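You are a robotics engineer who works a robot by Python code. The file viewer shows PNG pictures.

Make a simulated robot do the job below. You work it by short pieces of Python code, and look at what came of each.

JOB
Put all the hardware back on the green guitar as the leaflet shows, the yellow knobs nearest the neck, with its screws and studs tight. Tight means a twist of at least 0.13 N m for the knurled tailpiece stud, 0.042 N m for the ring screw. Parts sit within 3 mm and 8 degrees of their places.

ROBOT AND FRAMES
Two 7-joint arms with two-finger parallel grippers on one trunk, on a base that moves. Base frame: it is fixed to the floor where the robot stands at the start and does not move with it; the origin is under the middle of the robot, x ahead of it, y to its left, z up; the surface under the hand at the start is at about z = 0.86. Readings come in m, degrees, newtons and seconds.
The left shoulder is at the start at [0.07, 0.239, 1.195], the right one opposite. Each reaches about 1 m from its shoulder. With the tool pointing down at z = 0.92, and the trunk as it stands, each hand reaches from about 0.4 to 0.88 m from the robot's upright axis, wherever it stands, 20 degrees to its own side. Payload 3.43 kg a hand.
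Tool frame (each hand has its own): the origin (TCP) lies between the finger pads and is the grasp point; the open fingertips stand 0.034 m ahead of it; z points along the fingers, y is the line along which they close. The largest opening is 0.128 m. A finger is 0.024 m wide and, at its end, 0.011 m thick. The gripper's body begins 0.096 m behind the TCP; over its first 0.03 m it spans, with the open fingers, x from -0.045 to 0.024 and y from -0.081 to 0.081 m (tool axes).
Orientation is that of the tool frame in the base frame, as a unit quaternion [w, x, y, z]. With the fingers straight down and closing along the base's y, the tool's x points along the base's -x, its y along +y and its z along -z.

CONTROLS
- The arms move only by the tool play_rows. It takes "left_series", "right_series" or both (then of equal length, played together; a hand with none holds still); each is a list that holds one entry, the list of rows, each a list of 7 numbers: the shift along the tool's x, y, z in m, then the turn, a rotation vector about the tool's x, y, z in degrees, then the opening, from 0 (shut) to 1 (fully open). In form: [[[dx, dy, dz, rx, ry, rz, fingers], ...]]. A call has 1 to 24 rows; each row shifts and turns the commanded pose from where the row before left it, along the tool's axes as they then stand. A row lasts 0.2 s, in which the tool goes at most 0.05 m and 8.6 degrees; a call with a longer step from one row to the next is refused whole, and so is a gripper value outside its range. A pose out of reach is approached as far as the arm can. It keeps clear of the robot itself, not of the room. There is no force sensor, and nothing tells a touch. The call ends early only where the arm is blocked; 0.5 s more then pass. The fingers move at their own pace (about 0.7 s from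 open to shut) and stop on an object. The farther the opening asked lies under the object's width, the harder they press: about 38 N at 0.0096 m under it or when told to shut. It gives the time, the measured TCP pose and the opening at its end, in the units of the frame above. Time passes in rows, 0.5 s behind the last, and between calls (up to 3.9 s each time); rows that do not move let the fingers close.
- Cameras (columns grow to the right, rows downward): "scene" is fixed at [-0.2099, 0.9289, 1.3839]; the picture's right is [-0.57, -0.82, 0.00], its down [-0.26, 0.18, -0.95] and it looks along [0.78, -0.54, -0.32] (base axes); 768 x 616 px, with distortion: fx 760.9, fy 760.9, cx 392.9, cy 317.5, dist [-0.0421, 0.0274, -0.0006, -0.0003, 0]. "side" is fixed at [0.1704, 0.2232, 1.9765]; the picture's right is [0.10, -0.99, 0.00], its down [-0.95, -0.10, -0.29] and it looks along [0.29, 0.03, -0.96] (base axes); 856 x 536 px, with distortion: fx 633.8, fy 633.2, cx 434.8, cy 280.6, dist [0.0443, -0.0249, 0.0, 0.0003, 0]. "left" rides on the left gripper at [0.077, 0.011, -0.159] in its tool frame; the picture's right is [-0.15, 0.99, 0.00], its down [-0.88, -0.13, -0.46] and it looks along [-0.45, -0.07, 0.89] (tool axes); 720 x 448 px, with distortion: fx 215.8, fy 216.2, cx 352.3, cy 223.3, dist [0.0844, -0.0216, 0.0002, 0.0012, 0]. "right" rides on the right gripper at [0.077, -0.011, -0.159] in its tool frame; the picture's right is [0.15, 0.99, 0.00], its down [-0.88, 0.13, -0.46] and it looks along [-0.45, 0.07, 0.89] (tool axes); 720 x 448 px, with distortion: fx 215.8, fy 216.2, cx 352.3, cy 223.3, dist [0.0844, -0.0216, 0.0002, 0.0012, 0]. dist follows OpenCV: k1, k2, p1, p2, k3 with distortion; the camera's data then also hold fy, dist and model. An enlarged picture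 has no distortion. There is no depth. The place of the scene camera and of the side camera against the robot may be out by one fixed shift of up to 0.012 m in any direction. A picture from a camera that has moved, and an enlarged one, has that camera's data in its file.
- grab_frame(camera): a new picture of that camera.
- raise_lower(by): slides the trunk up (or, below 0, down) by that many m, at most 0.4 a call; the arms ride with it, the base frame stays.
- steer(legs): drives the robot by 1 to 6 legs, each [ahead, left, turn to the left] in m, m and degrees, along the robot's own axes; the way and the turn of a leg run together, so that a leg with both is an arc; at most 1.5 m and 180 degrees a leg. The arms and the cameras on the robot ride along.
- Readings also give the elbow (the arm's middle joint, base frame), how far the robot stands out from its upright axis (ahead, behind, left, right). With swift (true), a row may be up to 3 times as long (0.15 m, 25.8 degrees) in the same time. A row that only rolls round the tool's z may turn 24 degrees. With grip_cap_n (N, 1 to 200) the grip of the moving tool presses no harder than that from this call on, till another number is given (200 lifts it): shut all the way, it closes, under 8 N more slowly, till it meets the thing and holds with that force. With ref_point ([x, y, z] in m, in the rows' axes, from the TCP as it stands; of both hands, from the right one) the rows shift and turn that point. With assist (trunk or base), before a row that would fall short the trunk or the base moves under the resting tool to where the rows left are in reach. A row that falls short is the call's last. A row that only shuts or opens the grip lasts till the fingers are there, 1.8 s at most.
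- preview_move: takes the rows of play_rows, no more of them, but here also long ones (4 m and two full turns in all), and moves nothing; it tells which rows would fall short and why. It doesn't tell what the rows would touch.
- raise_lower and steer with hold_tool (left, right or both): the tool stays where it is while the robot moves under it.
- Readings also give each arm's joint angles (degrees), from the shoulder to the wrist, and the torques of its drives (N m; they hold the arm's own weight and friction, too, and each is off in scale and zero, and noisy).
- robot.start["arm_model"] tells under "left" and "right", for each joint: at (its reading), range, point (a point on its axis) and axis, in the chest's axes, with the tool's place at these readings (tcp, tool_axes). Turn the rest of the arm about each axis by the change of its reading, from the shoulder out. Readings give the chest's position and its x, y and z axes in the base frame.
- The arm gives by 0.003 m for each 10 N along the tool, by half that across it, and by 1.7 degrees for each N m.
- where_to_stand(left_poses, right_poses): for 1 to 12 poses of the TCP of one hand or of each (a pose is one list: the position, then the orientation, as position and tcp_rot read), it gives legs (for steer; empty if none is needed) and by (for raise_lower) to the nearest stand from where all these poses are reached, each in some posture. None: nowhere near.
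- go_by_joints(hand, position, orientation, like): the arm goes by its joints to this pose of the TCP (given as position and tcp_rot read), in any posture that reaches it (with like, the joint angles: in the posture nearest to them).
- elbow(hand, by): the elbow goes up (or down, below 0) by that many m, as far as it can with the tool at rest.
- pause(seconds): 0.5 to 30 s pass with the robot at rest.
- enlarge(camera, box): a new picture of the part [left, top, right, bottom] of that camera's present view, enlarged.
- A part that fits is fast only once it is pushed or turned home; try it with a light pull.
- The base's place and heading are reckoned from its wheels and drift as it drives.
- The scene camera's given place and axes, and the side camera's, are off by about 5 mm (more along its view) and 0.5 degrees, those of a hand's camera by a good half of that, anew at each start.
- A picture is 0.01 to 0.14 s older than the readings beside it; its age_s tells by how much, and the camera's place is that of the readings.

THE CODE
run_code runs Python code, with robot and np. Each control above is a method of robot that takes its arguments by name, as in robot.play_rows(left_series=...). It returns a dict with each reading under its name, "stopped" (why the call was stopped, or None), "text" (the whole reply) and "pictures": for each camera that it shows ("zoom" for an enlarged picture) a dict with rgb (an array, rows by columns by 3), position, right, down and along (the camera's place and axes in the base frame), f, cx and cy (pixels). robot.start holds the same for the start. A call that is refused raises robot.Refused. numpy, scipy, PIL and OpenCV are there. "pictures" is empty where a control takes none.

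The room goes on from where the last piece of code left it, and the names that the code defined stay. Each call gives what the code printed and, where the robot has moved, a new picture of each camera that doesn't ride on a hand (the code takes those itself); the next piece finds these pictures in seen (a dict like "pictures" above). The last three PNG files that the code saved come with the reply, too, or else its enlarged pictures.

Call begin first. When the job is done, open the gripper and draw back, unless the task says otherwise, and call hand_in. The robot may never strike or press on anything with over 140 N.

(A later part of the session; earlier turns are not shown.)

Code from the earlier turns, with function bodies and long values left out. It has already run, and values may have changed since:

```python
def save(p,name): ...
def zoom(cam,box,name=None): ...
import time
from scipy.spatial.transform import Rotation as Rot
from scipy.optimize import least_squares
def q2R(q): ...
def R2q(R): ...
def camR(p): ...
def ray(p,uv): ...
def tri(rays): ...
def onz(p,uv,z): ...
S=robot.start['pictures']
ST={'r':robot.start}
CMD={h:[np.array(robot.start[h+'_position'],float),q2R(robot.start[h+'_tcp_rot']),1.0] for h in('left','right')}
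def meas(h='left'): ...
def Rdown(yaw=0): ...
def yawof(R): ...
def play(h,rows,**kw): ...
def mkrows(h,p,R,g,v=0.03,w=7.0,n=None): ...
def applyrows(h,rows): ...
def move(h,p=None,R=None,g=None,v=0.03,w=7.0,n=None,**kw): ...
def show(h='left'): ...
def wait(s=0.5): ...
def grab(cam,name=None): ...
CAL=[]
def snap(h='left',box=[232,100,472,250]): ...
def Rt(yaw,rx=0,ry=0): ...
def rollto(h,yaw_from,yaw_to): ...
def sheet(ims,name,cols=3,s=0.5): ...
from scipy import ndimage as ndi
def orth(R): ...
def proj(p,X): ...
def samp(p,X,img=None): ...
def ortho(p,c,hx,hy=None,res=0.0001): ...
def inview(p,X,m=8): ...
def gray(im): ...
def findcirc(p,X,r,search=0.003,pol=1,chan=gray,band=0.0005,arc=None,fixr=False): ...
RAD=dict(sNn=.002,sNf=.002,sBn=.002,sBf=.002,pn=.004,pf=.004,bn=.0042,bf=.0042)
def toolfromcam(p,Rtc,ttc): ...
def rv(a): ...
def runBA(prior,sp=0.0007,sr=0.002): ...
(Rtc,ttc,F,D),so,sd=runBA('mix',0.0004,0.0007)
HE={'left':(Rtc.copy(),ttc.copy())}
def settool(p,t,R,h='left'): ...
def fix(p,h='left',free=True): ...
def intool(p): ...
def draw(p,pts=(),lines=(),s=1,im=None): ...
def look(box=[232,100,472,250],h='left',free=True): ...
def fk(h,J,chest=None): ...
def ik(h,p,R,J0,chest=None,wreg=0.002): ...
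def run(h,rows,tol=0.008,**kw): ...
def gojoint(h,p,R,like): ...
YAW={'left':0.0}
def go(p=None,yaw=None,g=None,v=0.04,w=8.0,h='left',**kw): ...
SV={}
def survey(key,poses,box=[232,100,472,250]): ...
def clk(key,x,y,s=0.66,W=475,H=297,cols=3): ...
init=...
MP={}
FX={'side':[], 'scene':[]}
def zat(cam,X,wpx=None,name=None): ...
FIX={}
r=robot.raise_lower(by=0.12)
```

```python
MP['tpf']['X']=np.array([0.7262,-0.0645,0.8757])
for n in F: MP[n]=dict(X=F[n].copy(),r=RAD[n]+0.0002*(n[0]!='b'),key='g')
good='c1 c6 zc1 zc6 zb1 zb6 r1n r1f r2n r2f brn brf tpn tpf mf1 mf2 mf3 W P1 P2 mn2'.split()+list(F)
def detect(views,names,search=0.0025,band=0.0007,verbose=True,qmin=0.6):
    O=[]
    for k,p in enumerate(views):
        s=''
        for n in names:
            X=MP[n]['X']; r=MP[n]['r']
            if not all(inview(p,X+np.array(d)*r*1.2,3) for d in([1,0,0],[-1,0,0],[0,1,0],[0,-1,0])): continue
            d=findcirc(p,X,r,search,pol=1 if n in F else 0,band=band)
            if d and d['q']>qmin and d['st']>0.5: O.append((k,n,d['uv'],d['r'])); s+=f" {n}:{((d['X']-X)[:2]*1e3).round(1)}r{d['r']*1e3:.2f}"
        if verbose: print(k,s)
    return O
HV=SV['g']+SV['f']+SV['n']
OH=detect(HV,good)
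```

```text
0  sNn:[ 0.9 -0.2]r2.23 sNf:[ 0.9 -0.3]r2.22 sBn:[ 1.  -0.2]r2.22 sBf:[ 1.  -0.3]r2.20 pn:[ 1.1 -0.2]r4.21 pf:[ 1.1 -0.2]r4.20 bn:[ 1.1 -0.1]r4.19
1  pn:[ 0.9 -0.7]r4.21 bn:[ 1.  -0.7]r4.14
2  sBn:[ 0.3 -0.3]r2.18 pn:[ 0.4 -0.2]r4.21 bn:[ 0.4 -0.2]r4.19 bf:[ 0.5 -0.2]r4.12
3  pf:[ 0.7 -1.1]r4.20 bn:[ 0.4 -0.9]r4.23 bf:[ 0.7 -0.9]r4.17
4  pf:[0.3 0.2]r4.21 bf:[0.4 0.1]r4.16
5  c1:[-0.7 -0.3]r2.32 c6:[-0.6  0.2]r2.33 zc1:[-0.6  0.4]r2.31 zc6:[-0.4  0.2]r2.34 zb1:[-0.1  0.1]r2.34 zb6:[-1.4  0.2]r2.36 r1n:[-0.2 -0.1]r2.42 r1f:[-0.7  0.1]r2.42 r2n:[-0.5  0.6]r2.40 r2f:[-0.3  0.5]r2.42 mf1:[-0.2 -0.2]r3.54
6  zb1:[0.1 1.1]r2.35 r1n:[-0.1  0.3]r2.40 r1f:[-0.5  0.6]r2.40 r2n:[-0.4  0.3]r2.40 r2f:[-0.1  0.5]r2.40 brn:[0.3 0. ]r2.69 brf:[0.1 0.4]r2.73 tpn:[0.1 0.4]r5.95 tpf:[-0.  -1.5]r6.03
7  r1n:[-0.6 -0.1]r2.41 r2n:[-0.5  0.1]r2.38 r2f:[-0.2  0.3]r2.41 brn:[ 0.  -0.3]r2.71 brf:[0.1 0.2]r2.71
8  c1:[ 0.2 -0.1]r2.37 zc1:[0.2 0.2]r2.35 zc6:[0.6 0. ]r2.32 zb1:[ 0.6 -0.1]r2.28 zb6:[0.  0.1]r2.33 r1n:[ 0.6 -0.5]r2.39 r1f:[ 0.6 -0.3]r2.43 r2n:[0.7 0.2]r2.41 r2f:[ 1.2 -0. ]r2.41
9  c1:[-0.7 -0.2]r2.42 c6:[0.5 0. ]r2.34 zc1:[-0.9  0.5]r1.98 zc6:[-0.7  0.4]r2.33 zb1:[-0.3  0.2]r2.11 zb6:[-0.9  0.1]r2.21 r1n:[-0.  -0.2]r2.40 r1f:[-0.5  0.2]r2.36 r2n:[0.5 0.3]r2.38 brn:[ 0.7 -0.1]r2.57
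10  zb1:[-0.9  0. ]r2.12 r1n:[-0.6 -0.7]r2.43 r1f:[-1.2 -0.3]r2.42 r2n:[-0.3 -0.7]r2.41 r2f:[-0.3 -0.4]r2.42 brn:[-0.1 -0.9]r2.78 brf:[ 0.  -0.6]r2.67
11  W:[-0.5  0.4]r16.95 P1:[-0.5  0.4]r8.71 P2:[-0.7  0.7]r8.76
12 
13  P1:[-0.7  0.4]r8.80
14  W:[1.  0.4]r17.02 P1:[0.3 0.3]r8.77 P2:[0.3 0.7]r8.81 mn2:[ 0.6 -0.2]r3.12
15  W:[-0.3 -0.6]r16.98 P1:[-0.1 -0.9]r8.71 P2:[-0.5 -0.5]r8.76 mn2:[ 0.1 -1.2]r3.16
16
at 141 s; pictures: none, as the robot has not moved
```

```python
for n,r in dict(c1=2.33,c6=2.33,zc1=2.33,zc6=2.33,zb1=2.33,zb6=2.33,r1n=2.4,r1f=2.4,r2n=2.4,r2f=2.4,brn=2.7,brf=2.7,tpn=6.0,tpf=6.0,P1=8.75,P2=8.75,W=17).items(): MP[n]['r']=r*1e-3
MP['tpf']['X'][1]-=0.0015
good=[n for n in good if n[:2] not in('mf','mn')]
def BA(views,O,free,fixcams=()):
    """views: hand views (pos offset, prior .5mm; rot .04deg) or fixed cams (shared 6dof)"""
    hv=[k for k,p in enumerate(views) if 'cam' not in p]; fc=sorted({p['cam'] for p in views if 'cam' in p})
    def un(x):
        x=x*1e-3; Xs={n:MP[n]['X']+x[3*i:3*i+3] for i,n in enumerate(free)}; o=3*len(free)
        Dv={k:x[o+6*i:o+6*i+6] for i,k in enumerate(hv)}; o+=6*len(hv); Dc={c:x[o+6*i:o+6*i+6] for i,c in enumerate(fc)}
        C=[]
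        for k,p in enumerate(views):
            if 'cam' in p: d=Dc[p['cam']]; C.append((p['position']+d[:3],rv(d[3:])@orth(camR(p))))
            else: d=Dv[k]; C.append((p['position']+d[:3],rv(d[3:])@camR(p)))
        return Xs,Dv,Dc,C
    def res(x):
        Xs,Dv,Dc,C=un(x); out=[]
        for k,n,uv,*_ in O:
            Y=((Xs[n] if n in Xs else MP[n]['X'])-C[k][0])@C[k][1]; p=views[k]; out+=list((Y[:2]/Y[2]*p['f']+[p['cx'],p['cy']]-uv)/0.25)
        for d in Dv.values(): out+=list(d[:3]/0.0006)+list(d[3:]/0.0007)
        for d in Dc.values(): out+=list(d[:3]/0.012)+list(d[3:]/0.01)
        return np.r_[out,x[:3*len(free)]/20]
    so=least_squares(res,np.zeros(3*len(free)+6*len(hv)+6*len(fc)),loss='soft_l1')
    return un(so.x),so.fun[:2*len(O)].reshape(-1,2)*0.25
OH=detect(HV,good,verbose=False)
free=[n for n in good if n not in F]
(Xs,Dv,Dc,C),e=BA(HV,OH,free); print(np.abs(e).mean())
for n in Xs: MP[n]['X']=Xs[n]
FV=FX['side']+FX['scene']
# manual starts for fixed cams
def c2(k,x,y,s,W,H): return np.array([(x%W+.5)/s-.5,(y%H+.5)/s-.5])
O0=[(k,n,c2(k,x,y,.55,471,295)) for k,n,x,y in[(0,'c6',156,89),(0,'r1n',356,216),(1,'tpn',789,207),(1,'r2f',597,57),(3,'W',221,404),(4,'sNn',779,509),(4,'pf',560,362),(4,'pn',545,492)]]
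O0+=[(6+k,n,c2(k,x,y,.6,461,368)) for k,n,x,y in[(5,'r1f',511,189),(5,'r2f',597,160),(7,'W',170,535),(8,'sNn',842,547),(8,'sBf',519,526),(8,'pn',541,655),(0,'bf',997,506),(0,'bn',1126,606)]]
(Xs,Dv,Dc,C),e=BA(FV,O0,[]); print(e.round(1).T,Dc)
def applyC(views,C):
    for p,(t,R) in zip(views,C):
        p['position']=t; p['right'],p['down'],p['along']=R.T
        if 'cam' in p: FIX[p['cam']]={k:p[k] for k in('position','right','down','along')}
        else: Q=R@HE['left'][0].T; p['T']=(t-Q@HE['left'][1],Q)
applyC(FV,C)
OF=detect(FV,good,search=0.0015,qmin=0.55)
```

```text
0.04081278485384904
[[ 3.4  2.5 -1.   0.8 -0.3 -0.9 -0.3  0.2 -0.4  0.1  0.2 -0.1 -0.7  0.2  0.6 -0.1]
 [ 0.7 -0.4 -0.1  0.5 -1.2  0.2 -0.8  0.3 -1.1  0.3 -0.1  1.8  1.6  0.2 -2.1 -2.7]] {'scene': array([-0.0051,  0.0039, -0.0078, -0.007 , -0.0033, -0.006 ]), 'side': array([-0.003 , -0.0048, -0.0002,  0.0009,  0.0014, -0.0006])}
0  c1:[-0.5  1.2]r2.36 c6:[-0.2  1.3]r2.35 zc1:[-0.5  1. ]r2.33 zc6:[-0.  1.]r2.34 zb1:[-0.3  0.9]r2.34 zb6:[-0.1  1. ]r2.36 r1n:[-0.3  0.6]r2.44 r1f:[0.2 0.8]r2.44 r2f:[0.3 0.5]r2.43
1  r1n:[-0.3  0.6]r2.43 r1f:[0.2 0.7]r2.43 r2n:[-0.2  0.3]r2.42 r2f:[0.4 0.4]r2.43 brn:[-0.  0.]r2.75 brf:[0.4 0.2]r2.75 tpn:[ 0.1 -0.2]r6.21 tpf:[ 0.6 -0.1]r6.19
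2  P1:[-0.1  0.2]r8.84
3  W:[0.3 0.1]r17.00 P1:[-0.2  0.3]r8.83 P2:[-0.1  0.1]r8.86
4  sNn:[ 0.2 -0.3]r2.23 sNf:[ 0.4 -0.1]r2.23 sBn:[ 0.  -0.2]r2.20 sBf:[0.2 0. ]r2.21 pn:[-0.1 -0.2]r4.21 pf:[0.1 0. ]r4.21
5  sBn:[ 0.  -0.1]r2.23 sBf:[0.2 0.1]r2.22 pn:[-0.1 -0.1]r4.22 pf:[0.1 0.1]r4.21 bf:[0.  0.1]r4.15
6  sBn:[ 0.3 -0.2]r2.22 sBf:[ 0.8 -0.5]r2.24 pn:[ 0.2 -0.1]r4.23 pf:[ 0.6 -0.4]r4.23 bn:[ 0.1 -0.1]r4.13 bf:[ 0.4 -0.3]r4.12
7  pn:[ 0.2 -0.1]r4.22 bn:[ 0.1 -0.1]r4.13
8  bn:[ 0.1 -0.1]r4.13
9 
10  c1:[-0.7  1.1]r2.44 zc1:[-0.7  0.9]r2.46 zc6:[0.3 0.1]r2.47 zb1:[0.1 0. ]r2.35 zb6:[0.5 0. ]r2.36 r1f:[ 0.8 -0.5]r2.46 r2f:[ 1.1 -1.2]r2.42
11  zc1:[-1.   1.2]r2.47 zb1:[-0.2  0.4]r2.39 r1f:[ 0.5 -0.2]r2.40 r2f:[ 0.9 -0.9]r2.45 brf:[ 1.3 -1.7]r2.74 tpf:[ 1.7 -2.4]r6.22
12  P1:[0.  0.4]r8.94
13  W:[ 0.7 -0.8]r17.06 P1:[0.1 0.2]r8.95
14  sNn:[ 0.7 -0.5]r2.24 sNf:[ 1.1 -0.7]r2.22 sBn:[ 0.4 -0.3]r2.24 sBf:[ 0.9 -0.5]r2.24 pn:[ 0.4 -0.2]r4.23
at 141 s; pictures: none, as the robot has not moved
```

```python
for n in('tpn','tpf'): MP[n]['r']=0.0062
OH=detect(HV,good,verbose=False,search=0.0015); OC=detect(CAL,list(F),search=0.0005,verbose=False)
views=HV+FV+CAL
O=OH+[(k+len(HV),n,uv,r) for k,n,uv,r in OF]+[(k+len(HV)+len(FV),n,uv,r) for k,n,uv,r in OC]
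t0=time.time()
(Xs,Dv,Dc,C),e=BA(views,O,good); print(time.time()-t0,np.abs(e).mean(),[(o[0],o[1],x.round(1)) for o,x in zip(O,e) if np.abs(x).max()>0.8])
for n in Xs: MP[n]['X']=Xs[n]; print(n,Xs[n].round(5))
print(np.array([np.r_[d[:3]*1e3,np.degrees(d[3:])] for k,d in Dv.items() if k<len(HV)]).round(2))
applyC(views,C)
```

```text
29.53456139564514 0.046859218470131477 []
c1 [0.6429 0.2009 0.895 ]
c6 [0.6927 0.2046 0.895 ]
zc1 [0.6463 0.1545 0.8949]
zc6 [0.6961 0.1582 0.895 ]
zb1 [0.6476 0.1356 0.895 ]
zb6 [0.6975 0.1393 0.8952]
r1n [0.6337 0.086  0.8807]
r1f [0.7185 0.0922 0.8807]
r2n [0.6382 0.0241 0.8807]
r2f [0.723  0.0303 0.8806]
brn [ 0.6453 -0.0259  0.8766]
brf [ 0.7192 -0.0205  0.8765]
tpn [ 0.6455 -0.0818  0.8736]
tpf [ 0.7264 -0.0674  0.8735]
W [0.4562 0.026  0.8904]
P1 [0.403  0.0931 0.8893]
P2 [0.4063 0.0482 0.8892]
sNn [0.4837 0.423  0.9165]
sNf [0.5685 0.4291 0.9166]
sBn [0.4779 0.5028 0.9166]
sBf [0.5627 0.509  0.9166]
pn [0.4802 0.5471 0.9165]
pf [0.554  0.5525 0.9166]
bn [0.4728 0.5927 0.9196]
bf [0.5546 0.5987 0.9196]
[[-0.79  0.04 -0.03 -0.01  0.01  0.05]
 [-0.71  0.59 -0.23  0.01  0.01  0.  ]
 [-0.14  0.21 -0.2   0.01  0.    0.01]
 [-0.34  0.63 -0.68  0.02  0.01 -0.  ]
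 [-0.12 -0.07  0.17 -0.    0.    0.  ]
 [-0.92  0.47  0.39  0.01  0.01  0.01]
 [-0.92 -0.67 -0.16 -0.02  0.    0.01]
 [-0.01  0.07 -0.19 -0.01  0.   -0.01]
 [-1.31  0.6  -1.    0.01  0.01  0.02]
 [-0.11  0.25  0.18 -0.01  0.01 -0.05]
 [ 0.48  0.02 -0.02  0.02 -0.01  0.02]
 [-0.01 -0.02  0.6  -0.    0.   -0.  ]
 [ 0.    0.   -0.   -0.   -0.    0.  ]
 [-0.42  0.4  -0.19  0.01  0.01 -0.  ]
 [-1.44 -0.34 -0.29 -0.01  0.01 -0.  ]
 [-0.06  0.59  0.04  0.01  0.   -0.  ]
 [-0.    0.    0.   -0.   -0.    0.  ]]
at 141 s; pictures: none, as the robot has not moved
```

```python
def axes(yaw): a=np.radians(yaw); return np.array([np.cos(a),np.sin(a),0]),np.array([-np.sin(a),np.cos(a),0])
def pairinfo(a,b):
    A,B=MP[a]['X'],MP[b]['X']; d=B-A; return (A+B)/2,np.degrees(np.arctan2(d[1],d[0])),np.linalg.norm(d)
def edges(p,c,u,v,lo,hi,half=0.004,thr=1.0):
    s=np.arange(lo,hi,0.00005); t=np.linspace(-half,half,15)
    X=np.array(c)+s[:,None,None]*u+t[None,:,None]*v; pr=samp(p,X).mean(1)
    d=np.linalg.norm(ndi.gaussian_filter1d(pr,3,axis=0,order=1),axis=1)
    k=[i for i in range(1,len(s)-1) if d[i]>thr and d[i]>=d[i-1] and d[i]>d[i+1]]
    return [(round(float(s[i])*1e3,2),round(float(d[i]),1)) for i in k]
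for a,b in[('sNn','sNf'),('sBn','sBf'),('pn','pf'),('bn','bf'),('c1','c6'),('zc1','zc6'),('zb1','zb6'),('r1n','r1f'),('r2n','r2f'),('brn','brf'),('tpn','tpf')]: print(a,pairinfo(a,b))
for nm,(a,b),vs in[('cavN',('sNn','sNf'),[FV[4],FV[14]]),('cavB',('sBn','sBf'),[FV[4],FV[14]]),('chrome',('c1','c6'),[FV[0],HV[5]]),('ring1',('r1n','r1f'),[FV[0],HV[5]]),('ring2',('r2n','r2f'),[FV[1],HV[6]]),('zc',('zc1','zc6'),[FV[0],HV[5]])]:
    c,yw,L=pairinfo(a,b); u,v=axes(yw)
    for p in vs:
        print(nm,'u',edges(p,c+v*0.006,u,v,-0.052,0.052,0.002,1.2)); print(nm,'v',edges(p,c,v,u,-0.032,0.032,0.002,1.2))
# cavity depth from the scene view
p=FV[14]; c,yw,L=pairinfo('sBn','sBf'); u,v=axes(yw)
X=onz(p,c2(0,575,517,.6,461,368),0.9166); o,d=ray(p,c2(0,576,551,.6,461,368)); print('corner',X,tri([(o,d),(X,np.array([0,0,1.]))]))
X=onz(p,c2(0,876,507,.6,461,368),0.9166); o,d=ray(p,c2(0,876,492,.6,461,368)); print('fretboard',X,tri([(o,d),(X,np.array([0,0,1.]))]),(X-pairinfo('sNn','sNf')[0])@v)
# driver
for nm,a,b in[('top',(109,27),(65,32)),('base',(105,214),(63,116))]:
    print(nm,tri([ray(FV[10],c2(0,*a,.6,461,368)),ray(FV[0],c2(0,*b,.55,471,295))]))
save(FV[10],'a.png'); save(FV[0],'b.png')
```

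```text
sNn (array([0.5261, 0.4261, 0.9166]), np.float64(4.16099400846885), np.float64(0.08506329647997332))
sBn (array([0.5203, 0.5059, 0.9166]), np.float64(4.164071475731346), np.float64(0.08505896862195232))
pn (array([0.5171, 0.5498, 0.9166]), np.float64(4.1597604614658525), np.float64(0.07403858600592547))
bn (array([0.5137, 0.5957, 0.9196]), np.float64(4.1611659582410905), np.float64(0.08206430067351114))
c1 (array([0.6678, 0.2027, 0.895 ]), np.float64(4.1738386458299574), np.float64(0.04997959185399664))
zc1 (array([0.6712, 0.1564, 0.8949]), np.float64(4.169381576156285), np.float64(0.04996366478417703))
zb1 (array([0.6725, 0.1375, 0.8951]), np.float64(4.188108362923767), np.float64(0.04999290085799149))
r1n (array([0.6761, 0.0891, 0.8807]), np.float64(4.161676093289335), np.float64(0.08502867870536918))
r2n (array([0.6806, 0.0272, 0.8807]), np.float64(4.1696817578929295), np.float64(0.08502517724955641))
brn (array([ 0.6822, -0.0232,  0.8766]), np.float64(4.1156980608478255), np.float64(0.07408974942000368))
tpn (array([ 0.686 , -0.0746,  0.8736]), np.float64(10.095330767406455), np.float64(0.0821052035668199))
cavN u [(-35.75, 6.8), (-35.2, 1.8), (30.45, 3.3), (35.75, 8.2), (36.35, 1.7)]
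cavN v [(-27.6, 2.8), (-27.05, 6.3), (-19.8, 7.1), (17.05, 3.3), (17.8, 2.0), (19.75, 14.6), (20.3, 1.9)]
cavN u [(-35.85, 3.9), (14.25, 2.0), (35.8, 4.6)]
cavN v [(-28.5, 5.7), (-19.7, 4.1), (-2.85, 3.7), (19.75, 5.1)]
cavB u [(-35.8, 8.7), (30.5, 2.8), (35.8, 11.7), (36.35, 2.7)]
cavB v [(-19.8, 9.2), (-19.25, 1.9), (16.05, 3.6), (16.6, 1.5), (17.15, 1.2), (19.7, 13.5), (20.3, 1.8)]
cavB u [(-35.75, 4.0), (14.3, 2.7), (35.85, 6.4)]
cavB v [(-19.75, 5.8), (-5.25, 3.8), (19.75, 5.5)]
chrome u [(-45.1, 2.2), (-44.35, 2.1), (-36.4, 2.5), (-35.8, 4.4), (-35.4, 1.3), (-34.35, 17.7), (-33.65, 3.6), (-33.2, 3.3), (-32.55, 12.4), (32.45, 3.0), (33.75, 3.9), (47.85, 4.9)]
chrome v [(-19.5, 1.6), (-18.85, 15.8), (-17.8, 1.5), (-16.55, 2.8), (16.85, 5.2), (18.0, 4.6), (19.65, 5.6)]
chrome u [(-35.15, 1.3), (-34.3, 13.9), (-33.7, 6.7), (-33.15, 16.4), (-32.55, 16.1), (33.65, 6.2), (45.7, 4.2)]
chrome v [(-20.9, 5.3), (-19.0, 5.4), (-16.8, 1.7), (16.7, 2.8), (18.3, 8.5), (18.95, 1.4), (23.45, 1.6), (24.25, 1.6), (25.15, 1.8), (26.05, 2.1), (26.95, 2.0), (27.9, 2.1), (28.75, 1.6), (29.9, 1.8)]
ring1 u [(-51.75, 3.4), (-51.15, 6.3), (-50.15, 1.8), (-48.95, 13.5), (-48.3, 2.9), (-36.45, 3.0), (-35.75, 25.4), (-35.05, 3.8), (33.05, 4.8), (34.35, 2.1), (35.75, 14.2), (36.4, 2.0), (48.15, 1.3), (48.8, 11.7), (49.4, 2.0)]
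ring1 v [(-24.65, 2.4), (-23.95, 23.2), (-20.35, 1.9), (-19.7, 13.8), (-18.8, 9.7), (15.5, 1.3), (19.05, 2.5), (19.7, 25.2), (20.35, 1.9), (23.2, 2.5), (23.9, 18.1), (24.75, 5.9), (29.5, 1.3), (30.35, 3.7)]
ring1 u [(-50.1, 3.5), (-49.55, 1.3), (-48.9, 10.3), (-48.2, 2.3), (-36.45, 3.5), (-35.7, 19.5), (-34.9, 2.6), (32.8, 2.2), (35.75, 8.0), (36.55, 1.7), (47.95, 1.9), (48.85, 7.4), (49.85, 1.5)]
ring1 v [(-24.75, 1.6), (-23.9, 16.0), (-23.1, 2.3), (-20.5, 1.7), (-19.75, 9.5), (-17.9, 6.7), (18.85, 1.7), (19.7, 14.9), (20.45, 2.8), (23.15, 2.2), (23.9, 11.5), (25.0, 3.1), (30.55, 1.8)]
ring2 u [(-51.8, 3.6), (-51.15, 7.3), (-50.2, 2.1), (-48.9, 11.6), (-48.3, 2.9), (-36.4, 4.2), (-35.75, 24.0), (-35.2, 2.7), (33.1, 4.5), (34.25, 1.8), (34.6, 1.9), (35.75, 16.6), (36.3, 2.1), (48.1, 1.4), (48.85, 11.8), (49.55, 2.1)]
ring2 v [(-29.95, 1.5), (-27.55, 5.6), (-24.65, 2.2), (-23.95, 22.7), (-23.2, 1.5), (-20.45, 1.6), (-19.75, 12.8), (-18.5, 9.4), (19.05, 2.1), (19.7, 28.5), (20.25, 3.8), (23.3, 2.5), (23.9, 14.6), (24.95, 11.0)]
ring2 u [(-50.25, 3.3), (-48.9, 11.3), (-48.25, 3.0), (-36.45, 3.0), (-35.7, 17.6), (-34.95, 2.7), (32.6, 1.8), (35.7, 8.9), (36.55, 1.9), (47.95, 1.8), (48.75, 8.1), (49.65, 1.3)]
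ring2 v [(-30.2, 1.4), (-28.5, 3.1), (-24.85, 2.3), (-24.0, 15.5), (-23.15, 2.2), (-20.35, 2.3), (-19.55, 15.5), (-18.7, 1.6), (19.65, 12.0), (20.5, 1.7), (23.3, 3.4), (24.0, 15.6), (24.8, 1.7)]
zc u [(-45.3, 3.8), (-43.45, 3.2), (-42.95, 3.2), (-42.3, 9.2), (-41.5, 3.2), (-41.1, 4.0), (-34.15, 3.0), (31.85, 2.0), (33.7, 4.4), (48.05, 5.5)]
zc v [(-9.95, 4.0), (-9.2, 19.5), (8.8, 2.2), (9.4, 14.5), (10.8, 4.7), (11.45, 1.7), (27.0, 1.6), (27.7, 15.7), (28.7, 1.5), (29.95, 2.8)]
zc u [(-41.25, 3.7), (-40.55, 1.4), (-39.4, 9.4), (-38.2, 7.2), (-37.45, 1.7), (-34.25, 2.3), (-33.8, 1.9), (31.75, 1.6), (32.1, 1.6), (33.65, 3.5), (45.85, 3.8)]
zc v [(-28.0, 2.6), (-10.1, 2.6), (-9.2, 13.2), (-8.4, 1.3), (8.7, 2.6), (9.45, 15.1), (10.15, 2.2), (25.6, 5.3), (27.5, 5.4), (29.7, 1.7)]
corner [0.5569 0.489  0.9166] (array([0.5569, 0.489 , 0.9029]), [np.float64(2.1058674131178584e-05), np.float64(2.1058674131071062e-05)])
fretboard [0.5011 0.3951 0.9166] (array([0.5011, 0.3951, 0.9227]), [np.float64(3.4278230365544016e-05), np.float64(3.4278230365655126e-05)]) -0.029099040806646787
top (array([0.6656, 0.2542, 1.0064]), [np.float64(0.0006280981133882398), np.float64(0.000628098113388058)])
base (array([0.661 , 0.2552, 0.9206]), [np.float64(0.0019429595970652386), np.float64(0.0019429595970652054)])
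at 141 s; pictures: a.png, b.png
```

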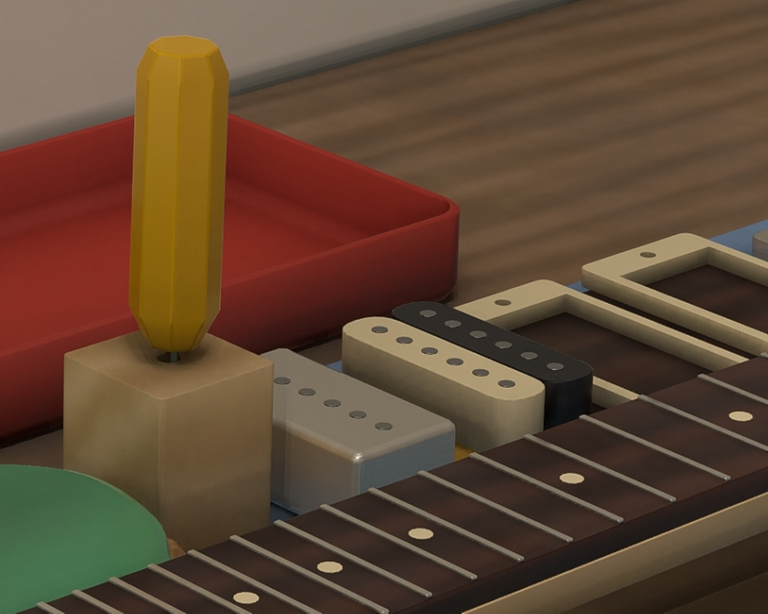

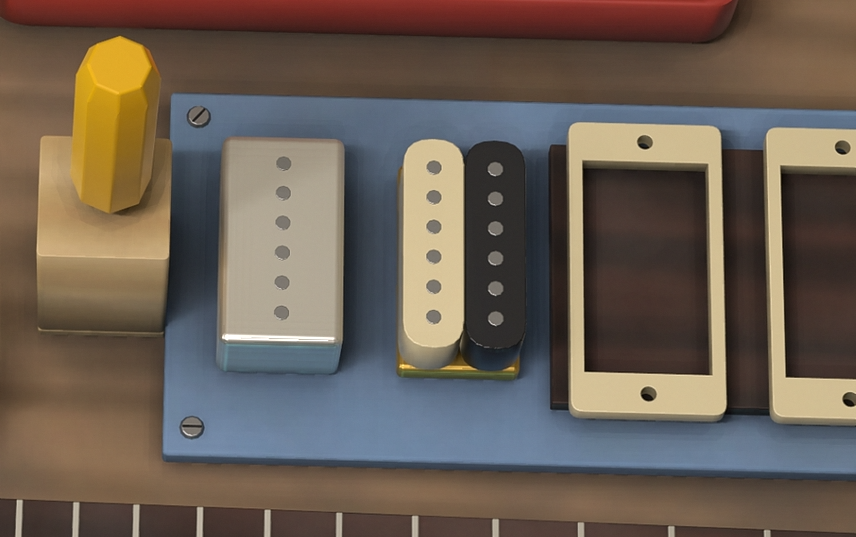

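```python
GY=4.16
def locate(p,names,search=0.003,verbose=False,minn=1,sp=0.002):
    O=detect([p],names,search=search,band=0.0005,verbose=verbose,qmin=0.55)
    if len(O)<minn: raise RuntimeError('no landmarks')
    t0=p['position'].copy(); R0=camR(p)
    def res(x):
        t=t0+x[:3]*1e-3; R=rv(x[3:]*1e-3)@R0; out=[]
        for k,n,uv,r in O:
            Y=(MP[n]['X']-t)@R; out+=list((Y[:2]/Y[2]*p['f']+[p['cx'],p['cy']]-uv)/0.25)
        return np.r_[out,x[:3]*1e-3/sp,x[3:]/0.5]
    so=least_squares(res,np.zeros(6),loss='soft_l1')
    applyC([p],[(t0+so.x[:3]*1e-3,rv(so.x[3:]*1e-3)@R0)])
    p['used']=[o[1] for o in O]; p['resid']=float(np.abs(so.fun[:2*len(O)]).max()*0.25)
    return p['T']
def rerr(Rt_,R): return np.degrees(Rot.from_matrix(Rt_@R.T).as_rotvec())
BOX=[232,100,472,250]
def where(names,box=BOX,free=True,**kw):
    p=look(box,free=free); t,R=locate(p,names,**kw); ST['p']=p; return t,R
def nudge(d=(0,0,0),dr=(0,0,0),n=None,g=None,v=0.01,**kw):
    """shift the command in base axes (m) and turn about the TCP (deg, base axes)"""
    YAW['left']+=dr[2]
    return move('left',CMD['left'][0]+np.array(d),rv(np.radians(dr))@CMD['left'][1],g=g,n=n,v=v,**kw)
def servo(tp,tR,names,off=np.zeros(3),tol=0.00025,rtol=0.25,it=6,box=BOX,gain=0.9,zt=0.0006):
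    """bring tool point off (tool axes) to tp with tool orientation tR"""
    for i in range(it):
        t,R=where(names,box); e=np.array(tp)-(t+R@off); er=rerr(tR,R)
        print('  servo',i,'e',(e*1e3).round(2),'rot',er.round(2),len(ST['p']['used']),round(ST['p']['resid'],2))
        if np.linalg.norm(e[:2])<tol and abs(e[2])<zt and np.abs(er).max()<rtol: break
        if i==it-1: break
        if np.abs(er).max()<rtol: er=er*0
        e2=e-(rv(np.radians(er))@R@off-R@off)
        nudge(e2*gain,er,n=2 if np.linalg.norm(e2)<0.02 else None); wait(0.5)
    return t,R
def W(w): return w/0.128
cC,yw,_=pairinfo('c1','c6')
go([0.58,0.20,1.08],-60,g=W(0.090)); go([cC[0],cC[1]-0.01,1.06],GY-90); go([cC[0],cC[1],0.96],v=0.02); wait(); show()
LF='c1 c6 zc1 zc6 zb1 zb6 r1n r1f r2n r2f'.split()
servo([cC[0],cC[1],0.955],Rdown(GY-90),LF); save(ST['p'],'a.png')
```

```text
left t 147.0 pos [0.6666 0.2036 0.9571] err mm [-1.2029  0.8508 -2.9   ] rot err [ 0.01 -0.16 -0.19] w 0.0901 J [83.6, 33.5, -97.9, 86.6, 85.0, -78.1, -32.1]
  servo 0 e [ 0.4  -0.64 -2.93] rot [0.12 0.1  0.21] 5 0.2
  servo 1 e [ 0.58  0.32 -0.54] rot [0.11 0.08 0.21] 5 0.15
  servo 2 e [-0.53 -0.42 -0.36] rot [0.13 0.08 0.2 ] 5 0.21
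  servo 3 e [ 0.13 -0.08 -0.1 ] rot [ 0.11 -0.07  0.22] 5 0.25
at 151 s; pictures: scene, side, a.png
```

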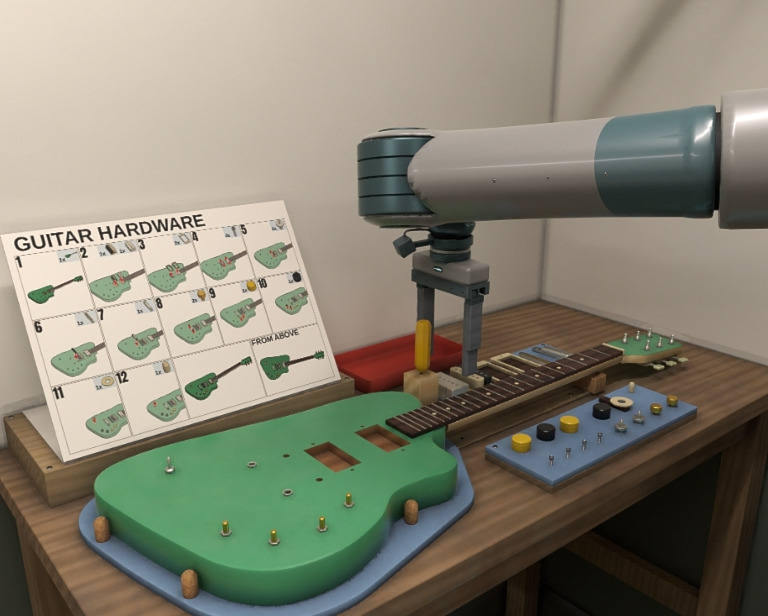

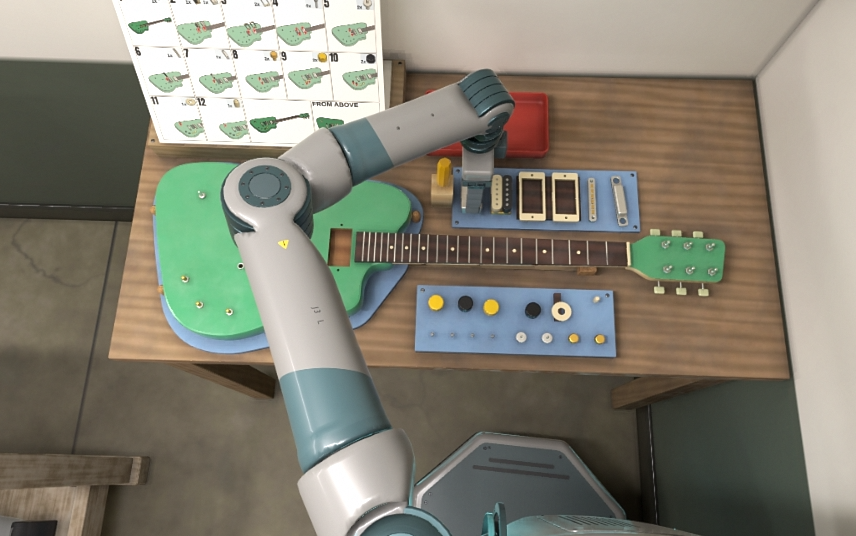

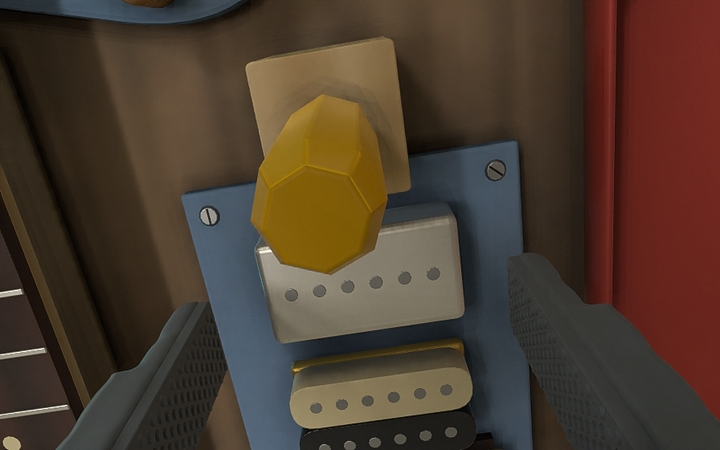

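```python
DRV_IMG=ST['p']
def grip(g,cap=None,n=1):
    kw={} if cap is None else dict(grip_cap_n=cap)
    r=run('left',[[0,0,0,0,0,0,g]]*n,**kw); wait(0.5); return ST['r']['left_gripper_width']
nudge([0,0,-0.034],v=0.008); wait(0.5)
B2=[252,150,452,275]
t,R=servo([cC[0],cC[1],0.9205],Rdown(GY-90),LF,box=B2,tol=0.0004); save(ST['p'],'a.png')
print(grip(0,30)); show()
t,R=where(LF[2:],B2); print(t,rerr(Rdown(GY-90),R)); save(ST['p'],'b.png'); TG=(t,R)
zat('scene',[0.67,0.2,0.92],name='c.png');
```

```text
servo 0 e [ 1.05 -0.18 -1.41] rot [0.09 0.03 0.21] 5 0.18
  servo 1 e [ 0.28 -0.02 -0.14] rot [0.18 0.09 0.23] 5 0.21
0.0691
left t 155.8 pos [0.6689 0.2023 0.9209] err mm [-0.2561  0.3862 -0.3864] rot err [-0.16 -0.01 -0.27] w 0.0691 J [81.4, 32.6, -99.7, 84.4, 83.9, -74.9, -32.9]
[0.6679 0.203  0.9206] [ 0.117  -0.0657  0.3052]
at 156 s; pictures: scene, side, a.png, b.png, c.png
```

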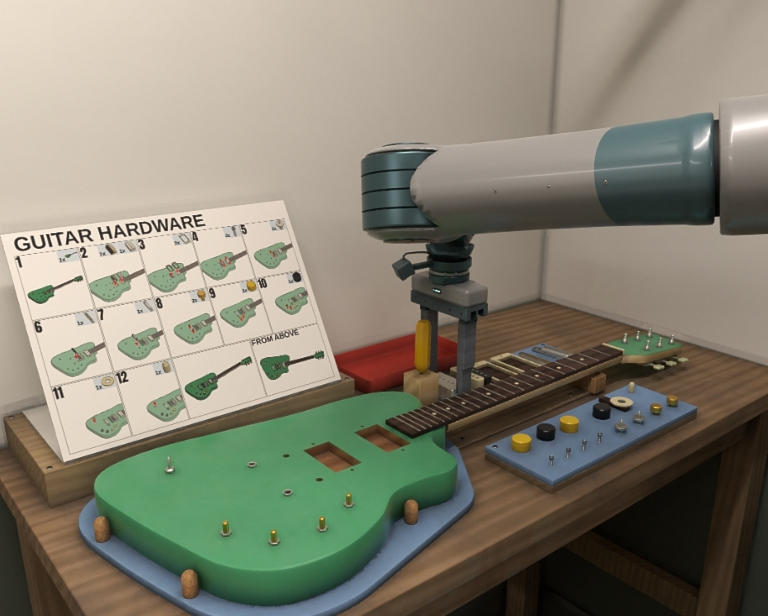

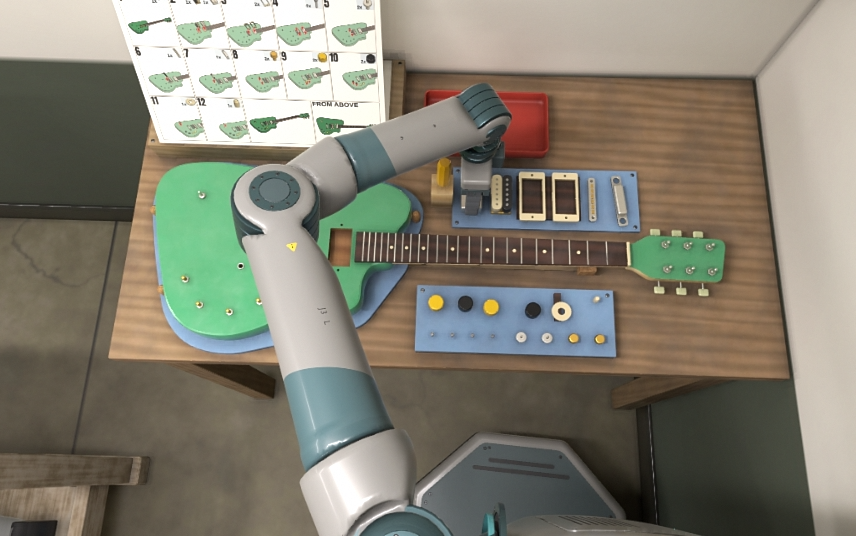

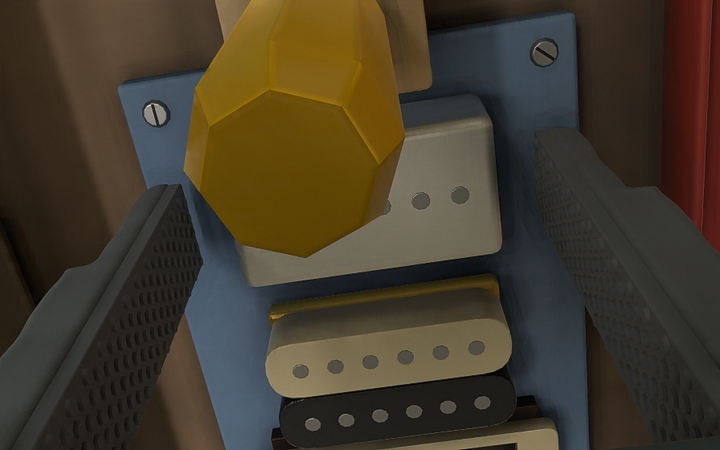

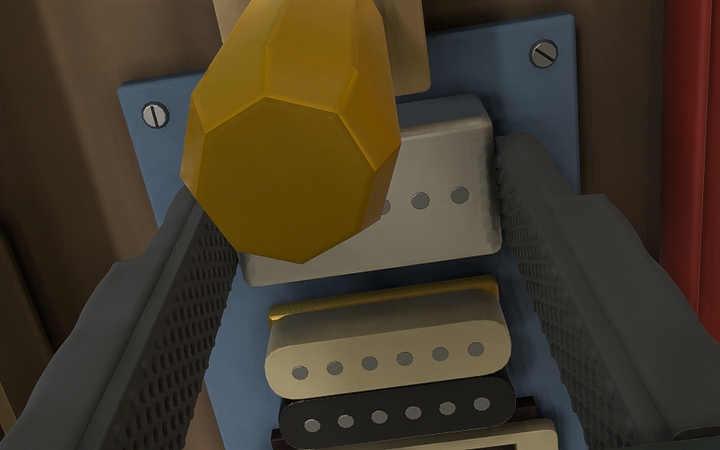

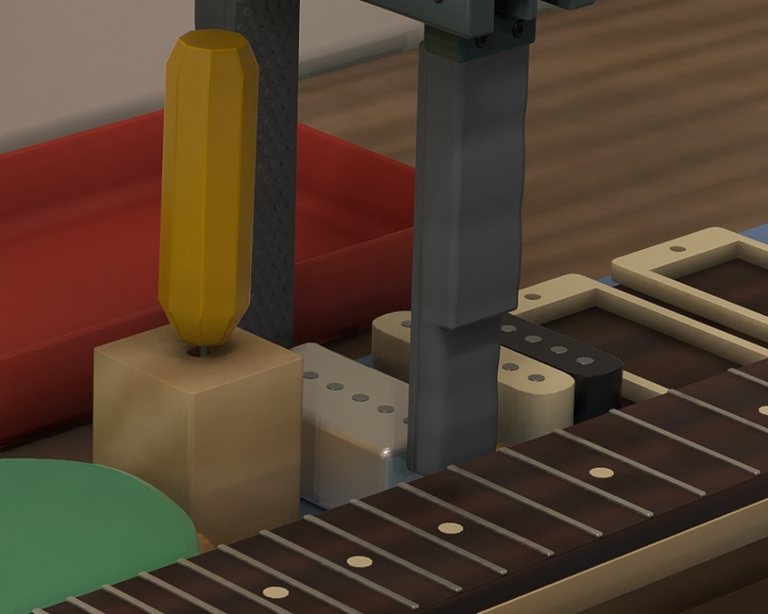

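```python
def inhand(p,Xt,r,search=0.003,pol=0,band=0.0005,**kw):
    """circle in tool axes on the plane z=Xt[2]"""
    return findcirc(intool(p),Xt,r,search,pol=pol,band=band,**kw)
def totool(T,X): return (np.array(X)-T[0])@T[1]
nudge([0,0,0.02],v=0.007); nudge([0,0,0.08],v=0.03); nudge([-0.12,0,0],v=0.04)
cN=pairinfo('sNn','sNf')[0]; cB=pairinfo('sBn','sBf')[0]
go([cN[0],cN[1],0.990],v=0.04); wait(); show()
LG=list(F)
t,R=where(LG); p=ST['p']; print(t,p['used'],p['resid'])
H={}
for n in('c1','c6'):
    X=totool(TG,MP[n]['X']); d=inhand(p,X,MP[n]['r']); H[n]=d['X']; print(n,X*1e3,d['X']*1e3,d['q'],d['r'])
save(p,'a.png'); zat('scene',cN+[0,0,0.02],name='b.png');
```

```text
left t 161.6 pos [0.5255 0.4271 0.9906] err mm [-0.6272  1.0486  0.6   ] rot err [-0.17  0.16 -0.27] w 0.0691 J [86.9, 68.3, -99.5, 110.4, 84.5, -78.6, -43.3]
[0.5254 0.4277 0.9907] ['sNf', 'sBn'] 0.06504120848131834
c1 [ -0.3766 -25.067   25.6476] [  0.0418 -24.8638  25.6476] 0.9722222222222222 0.0023671368348341265
c6 [-0.0984 24.9118 25.5632] [ 0.2798 25.0972 25.5632] 0.9722222222222222 0.002364996430002283
at 162 s; pictures: scene, side, a.png, b.png
```

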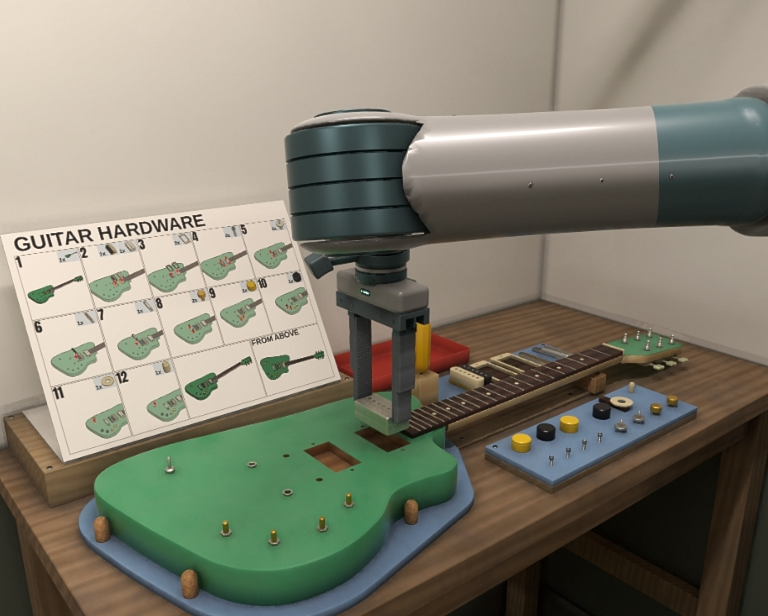

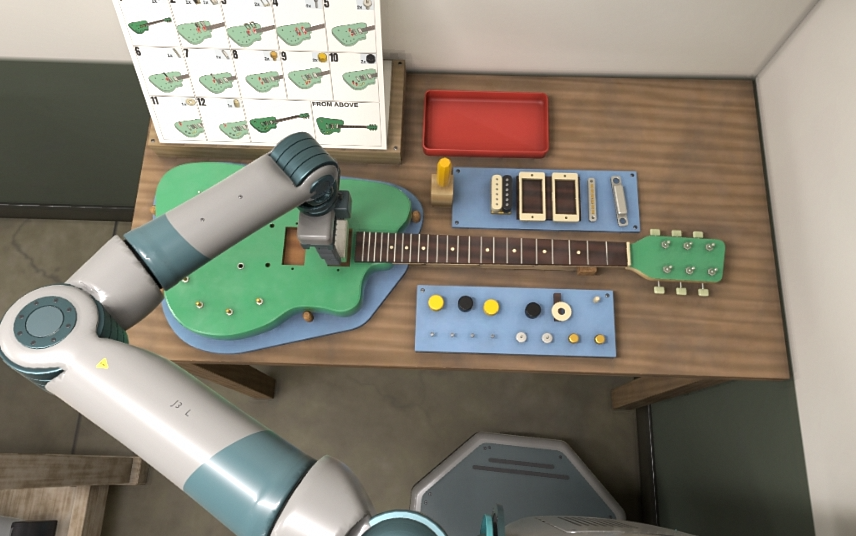

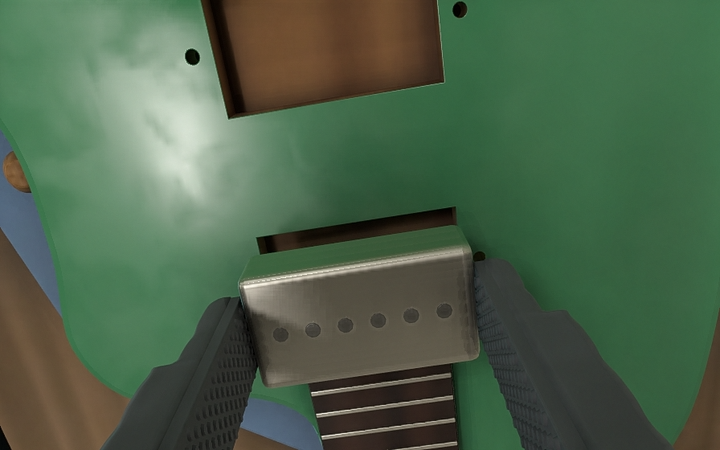

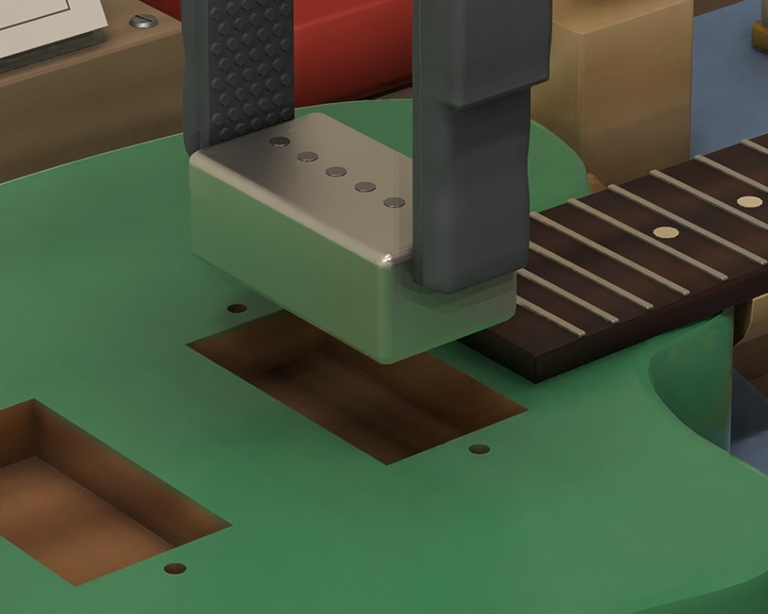

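```python
def partR(ha,hb,yaw_part,yaw_tool):
    """tool orientation (down) so that the in-hand line ha->hb points along yaw_part"""
    d=Rdown(yaw_tool)@(hb-ha); e=(yaw_part-np.degrees(np.arctan2(d[1],d[0]))+90)%180-90
    return Rdown(yaw_tool+e)
off=(H['c1']+H['c6'])/2; RT=partR(H['c1'],H['c6'],GY,GY-90); print(yawof(RT))
B3=[232,45,472,195]
nudge([0,0,-0.015],v=0.008); wait()
t,R=servo([cN[0],cN[1],0.9445],RT,LG,off,box=B3,rtol=0.15); save(ST['p'],'a.png')
z=zat('scene',cN+[0,0,0.01]); X=t+R@H['c6']; d=findcirc(z,X,0.00233,0.002,pol=0); print((d['X']-X)*1e3,d['q'])
def rect(c,yaw,a,b):
    u,v=axes(yaw); return [c+u*a*i+v*b*j for i,j in[(1,1),(1,-1),(-1,-1),(-1,1),(1,1)]]
save(draw(z,lines=[rect(t+R@off-[0,0,0.0254],GY,.035,.019)]),'b.png')
```

```text
-86.11289350421673
  servo 0 e [-0.11 -0.91 -4.08] rot [ 0.18 -0.19 -0.05] 3 0.12
  servo 1 e [ 0.71 -0.17 -0.54] rot [-0.19  0.13 -0.02] 2 0.0
  servo 2 e [0.37 0.04 0.17] rot [-0.22  0.14  0.02] 2 0.12
  servo 3 e [-0.56 -0.04 -0.33] rot [ 0.36 -0.21 -0.11] 2 0.3
  servo 4 e [-0.08 -0.81  0.45] rot [ 0.05 -0.04 -0.01] 2 0.03
  servo 5 e [0.55 0.7  0.21] rot [ 0.03  0.02 -0.03] 2 0.09
[-0.2439  0.0377  0.    ] 0.7638888888888888
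at 169 s; pictures: scene, side, a.png, b.png
```

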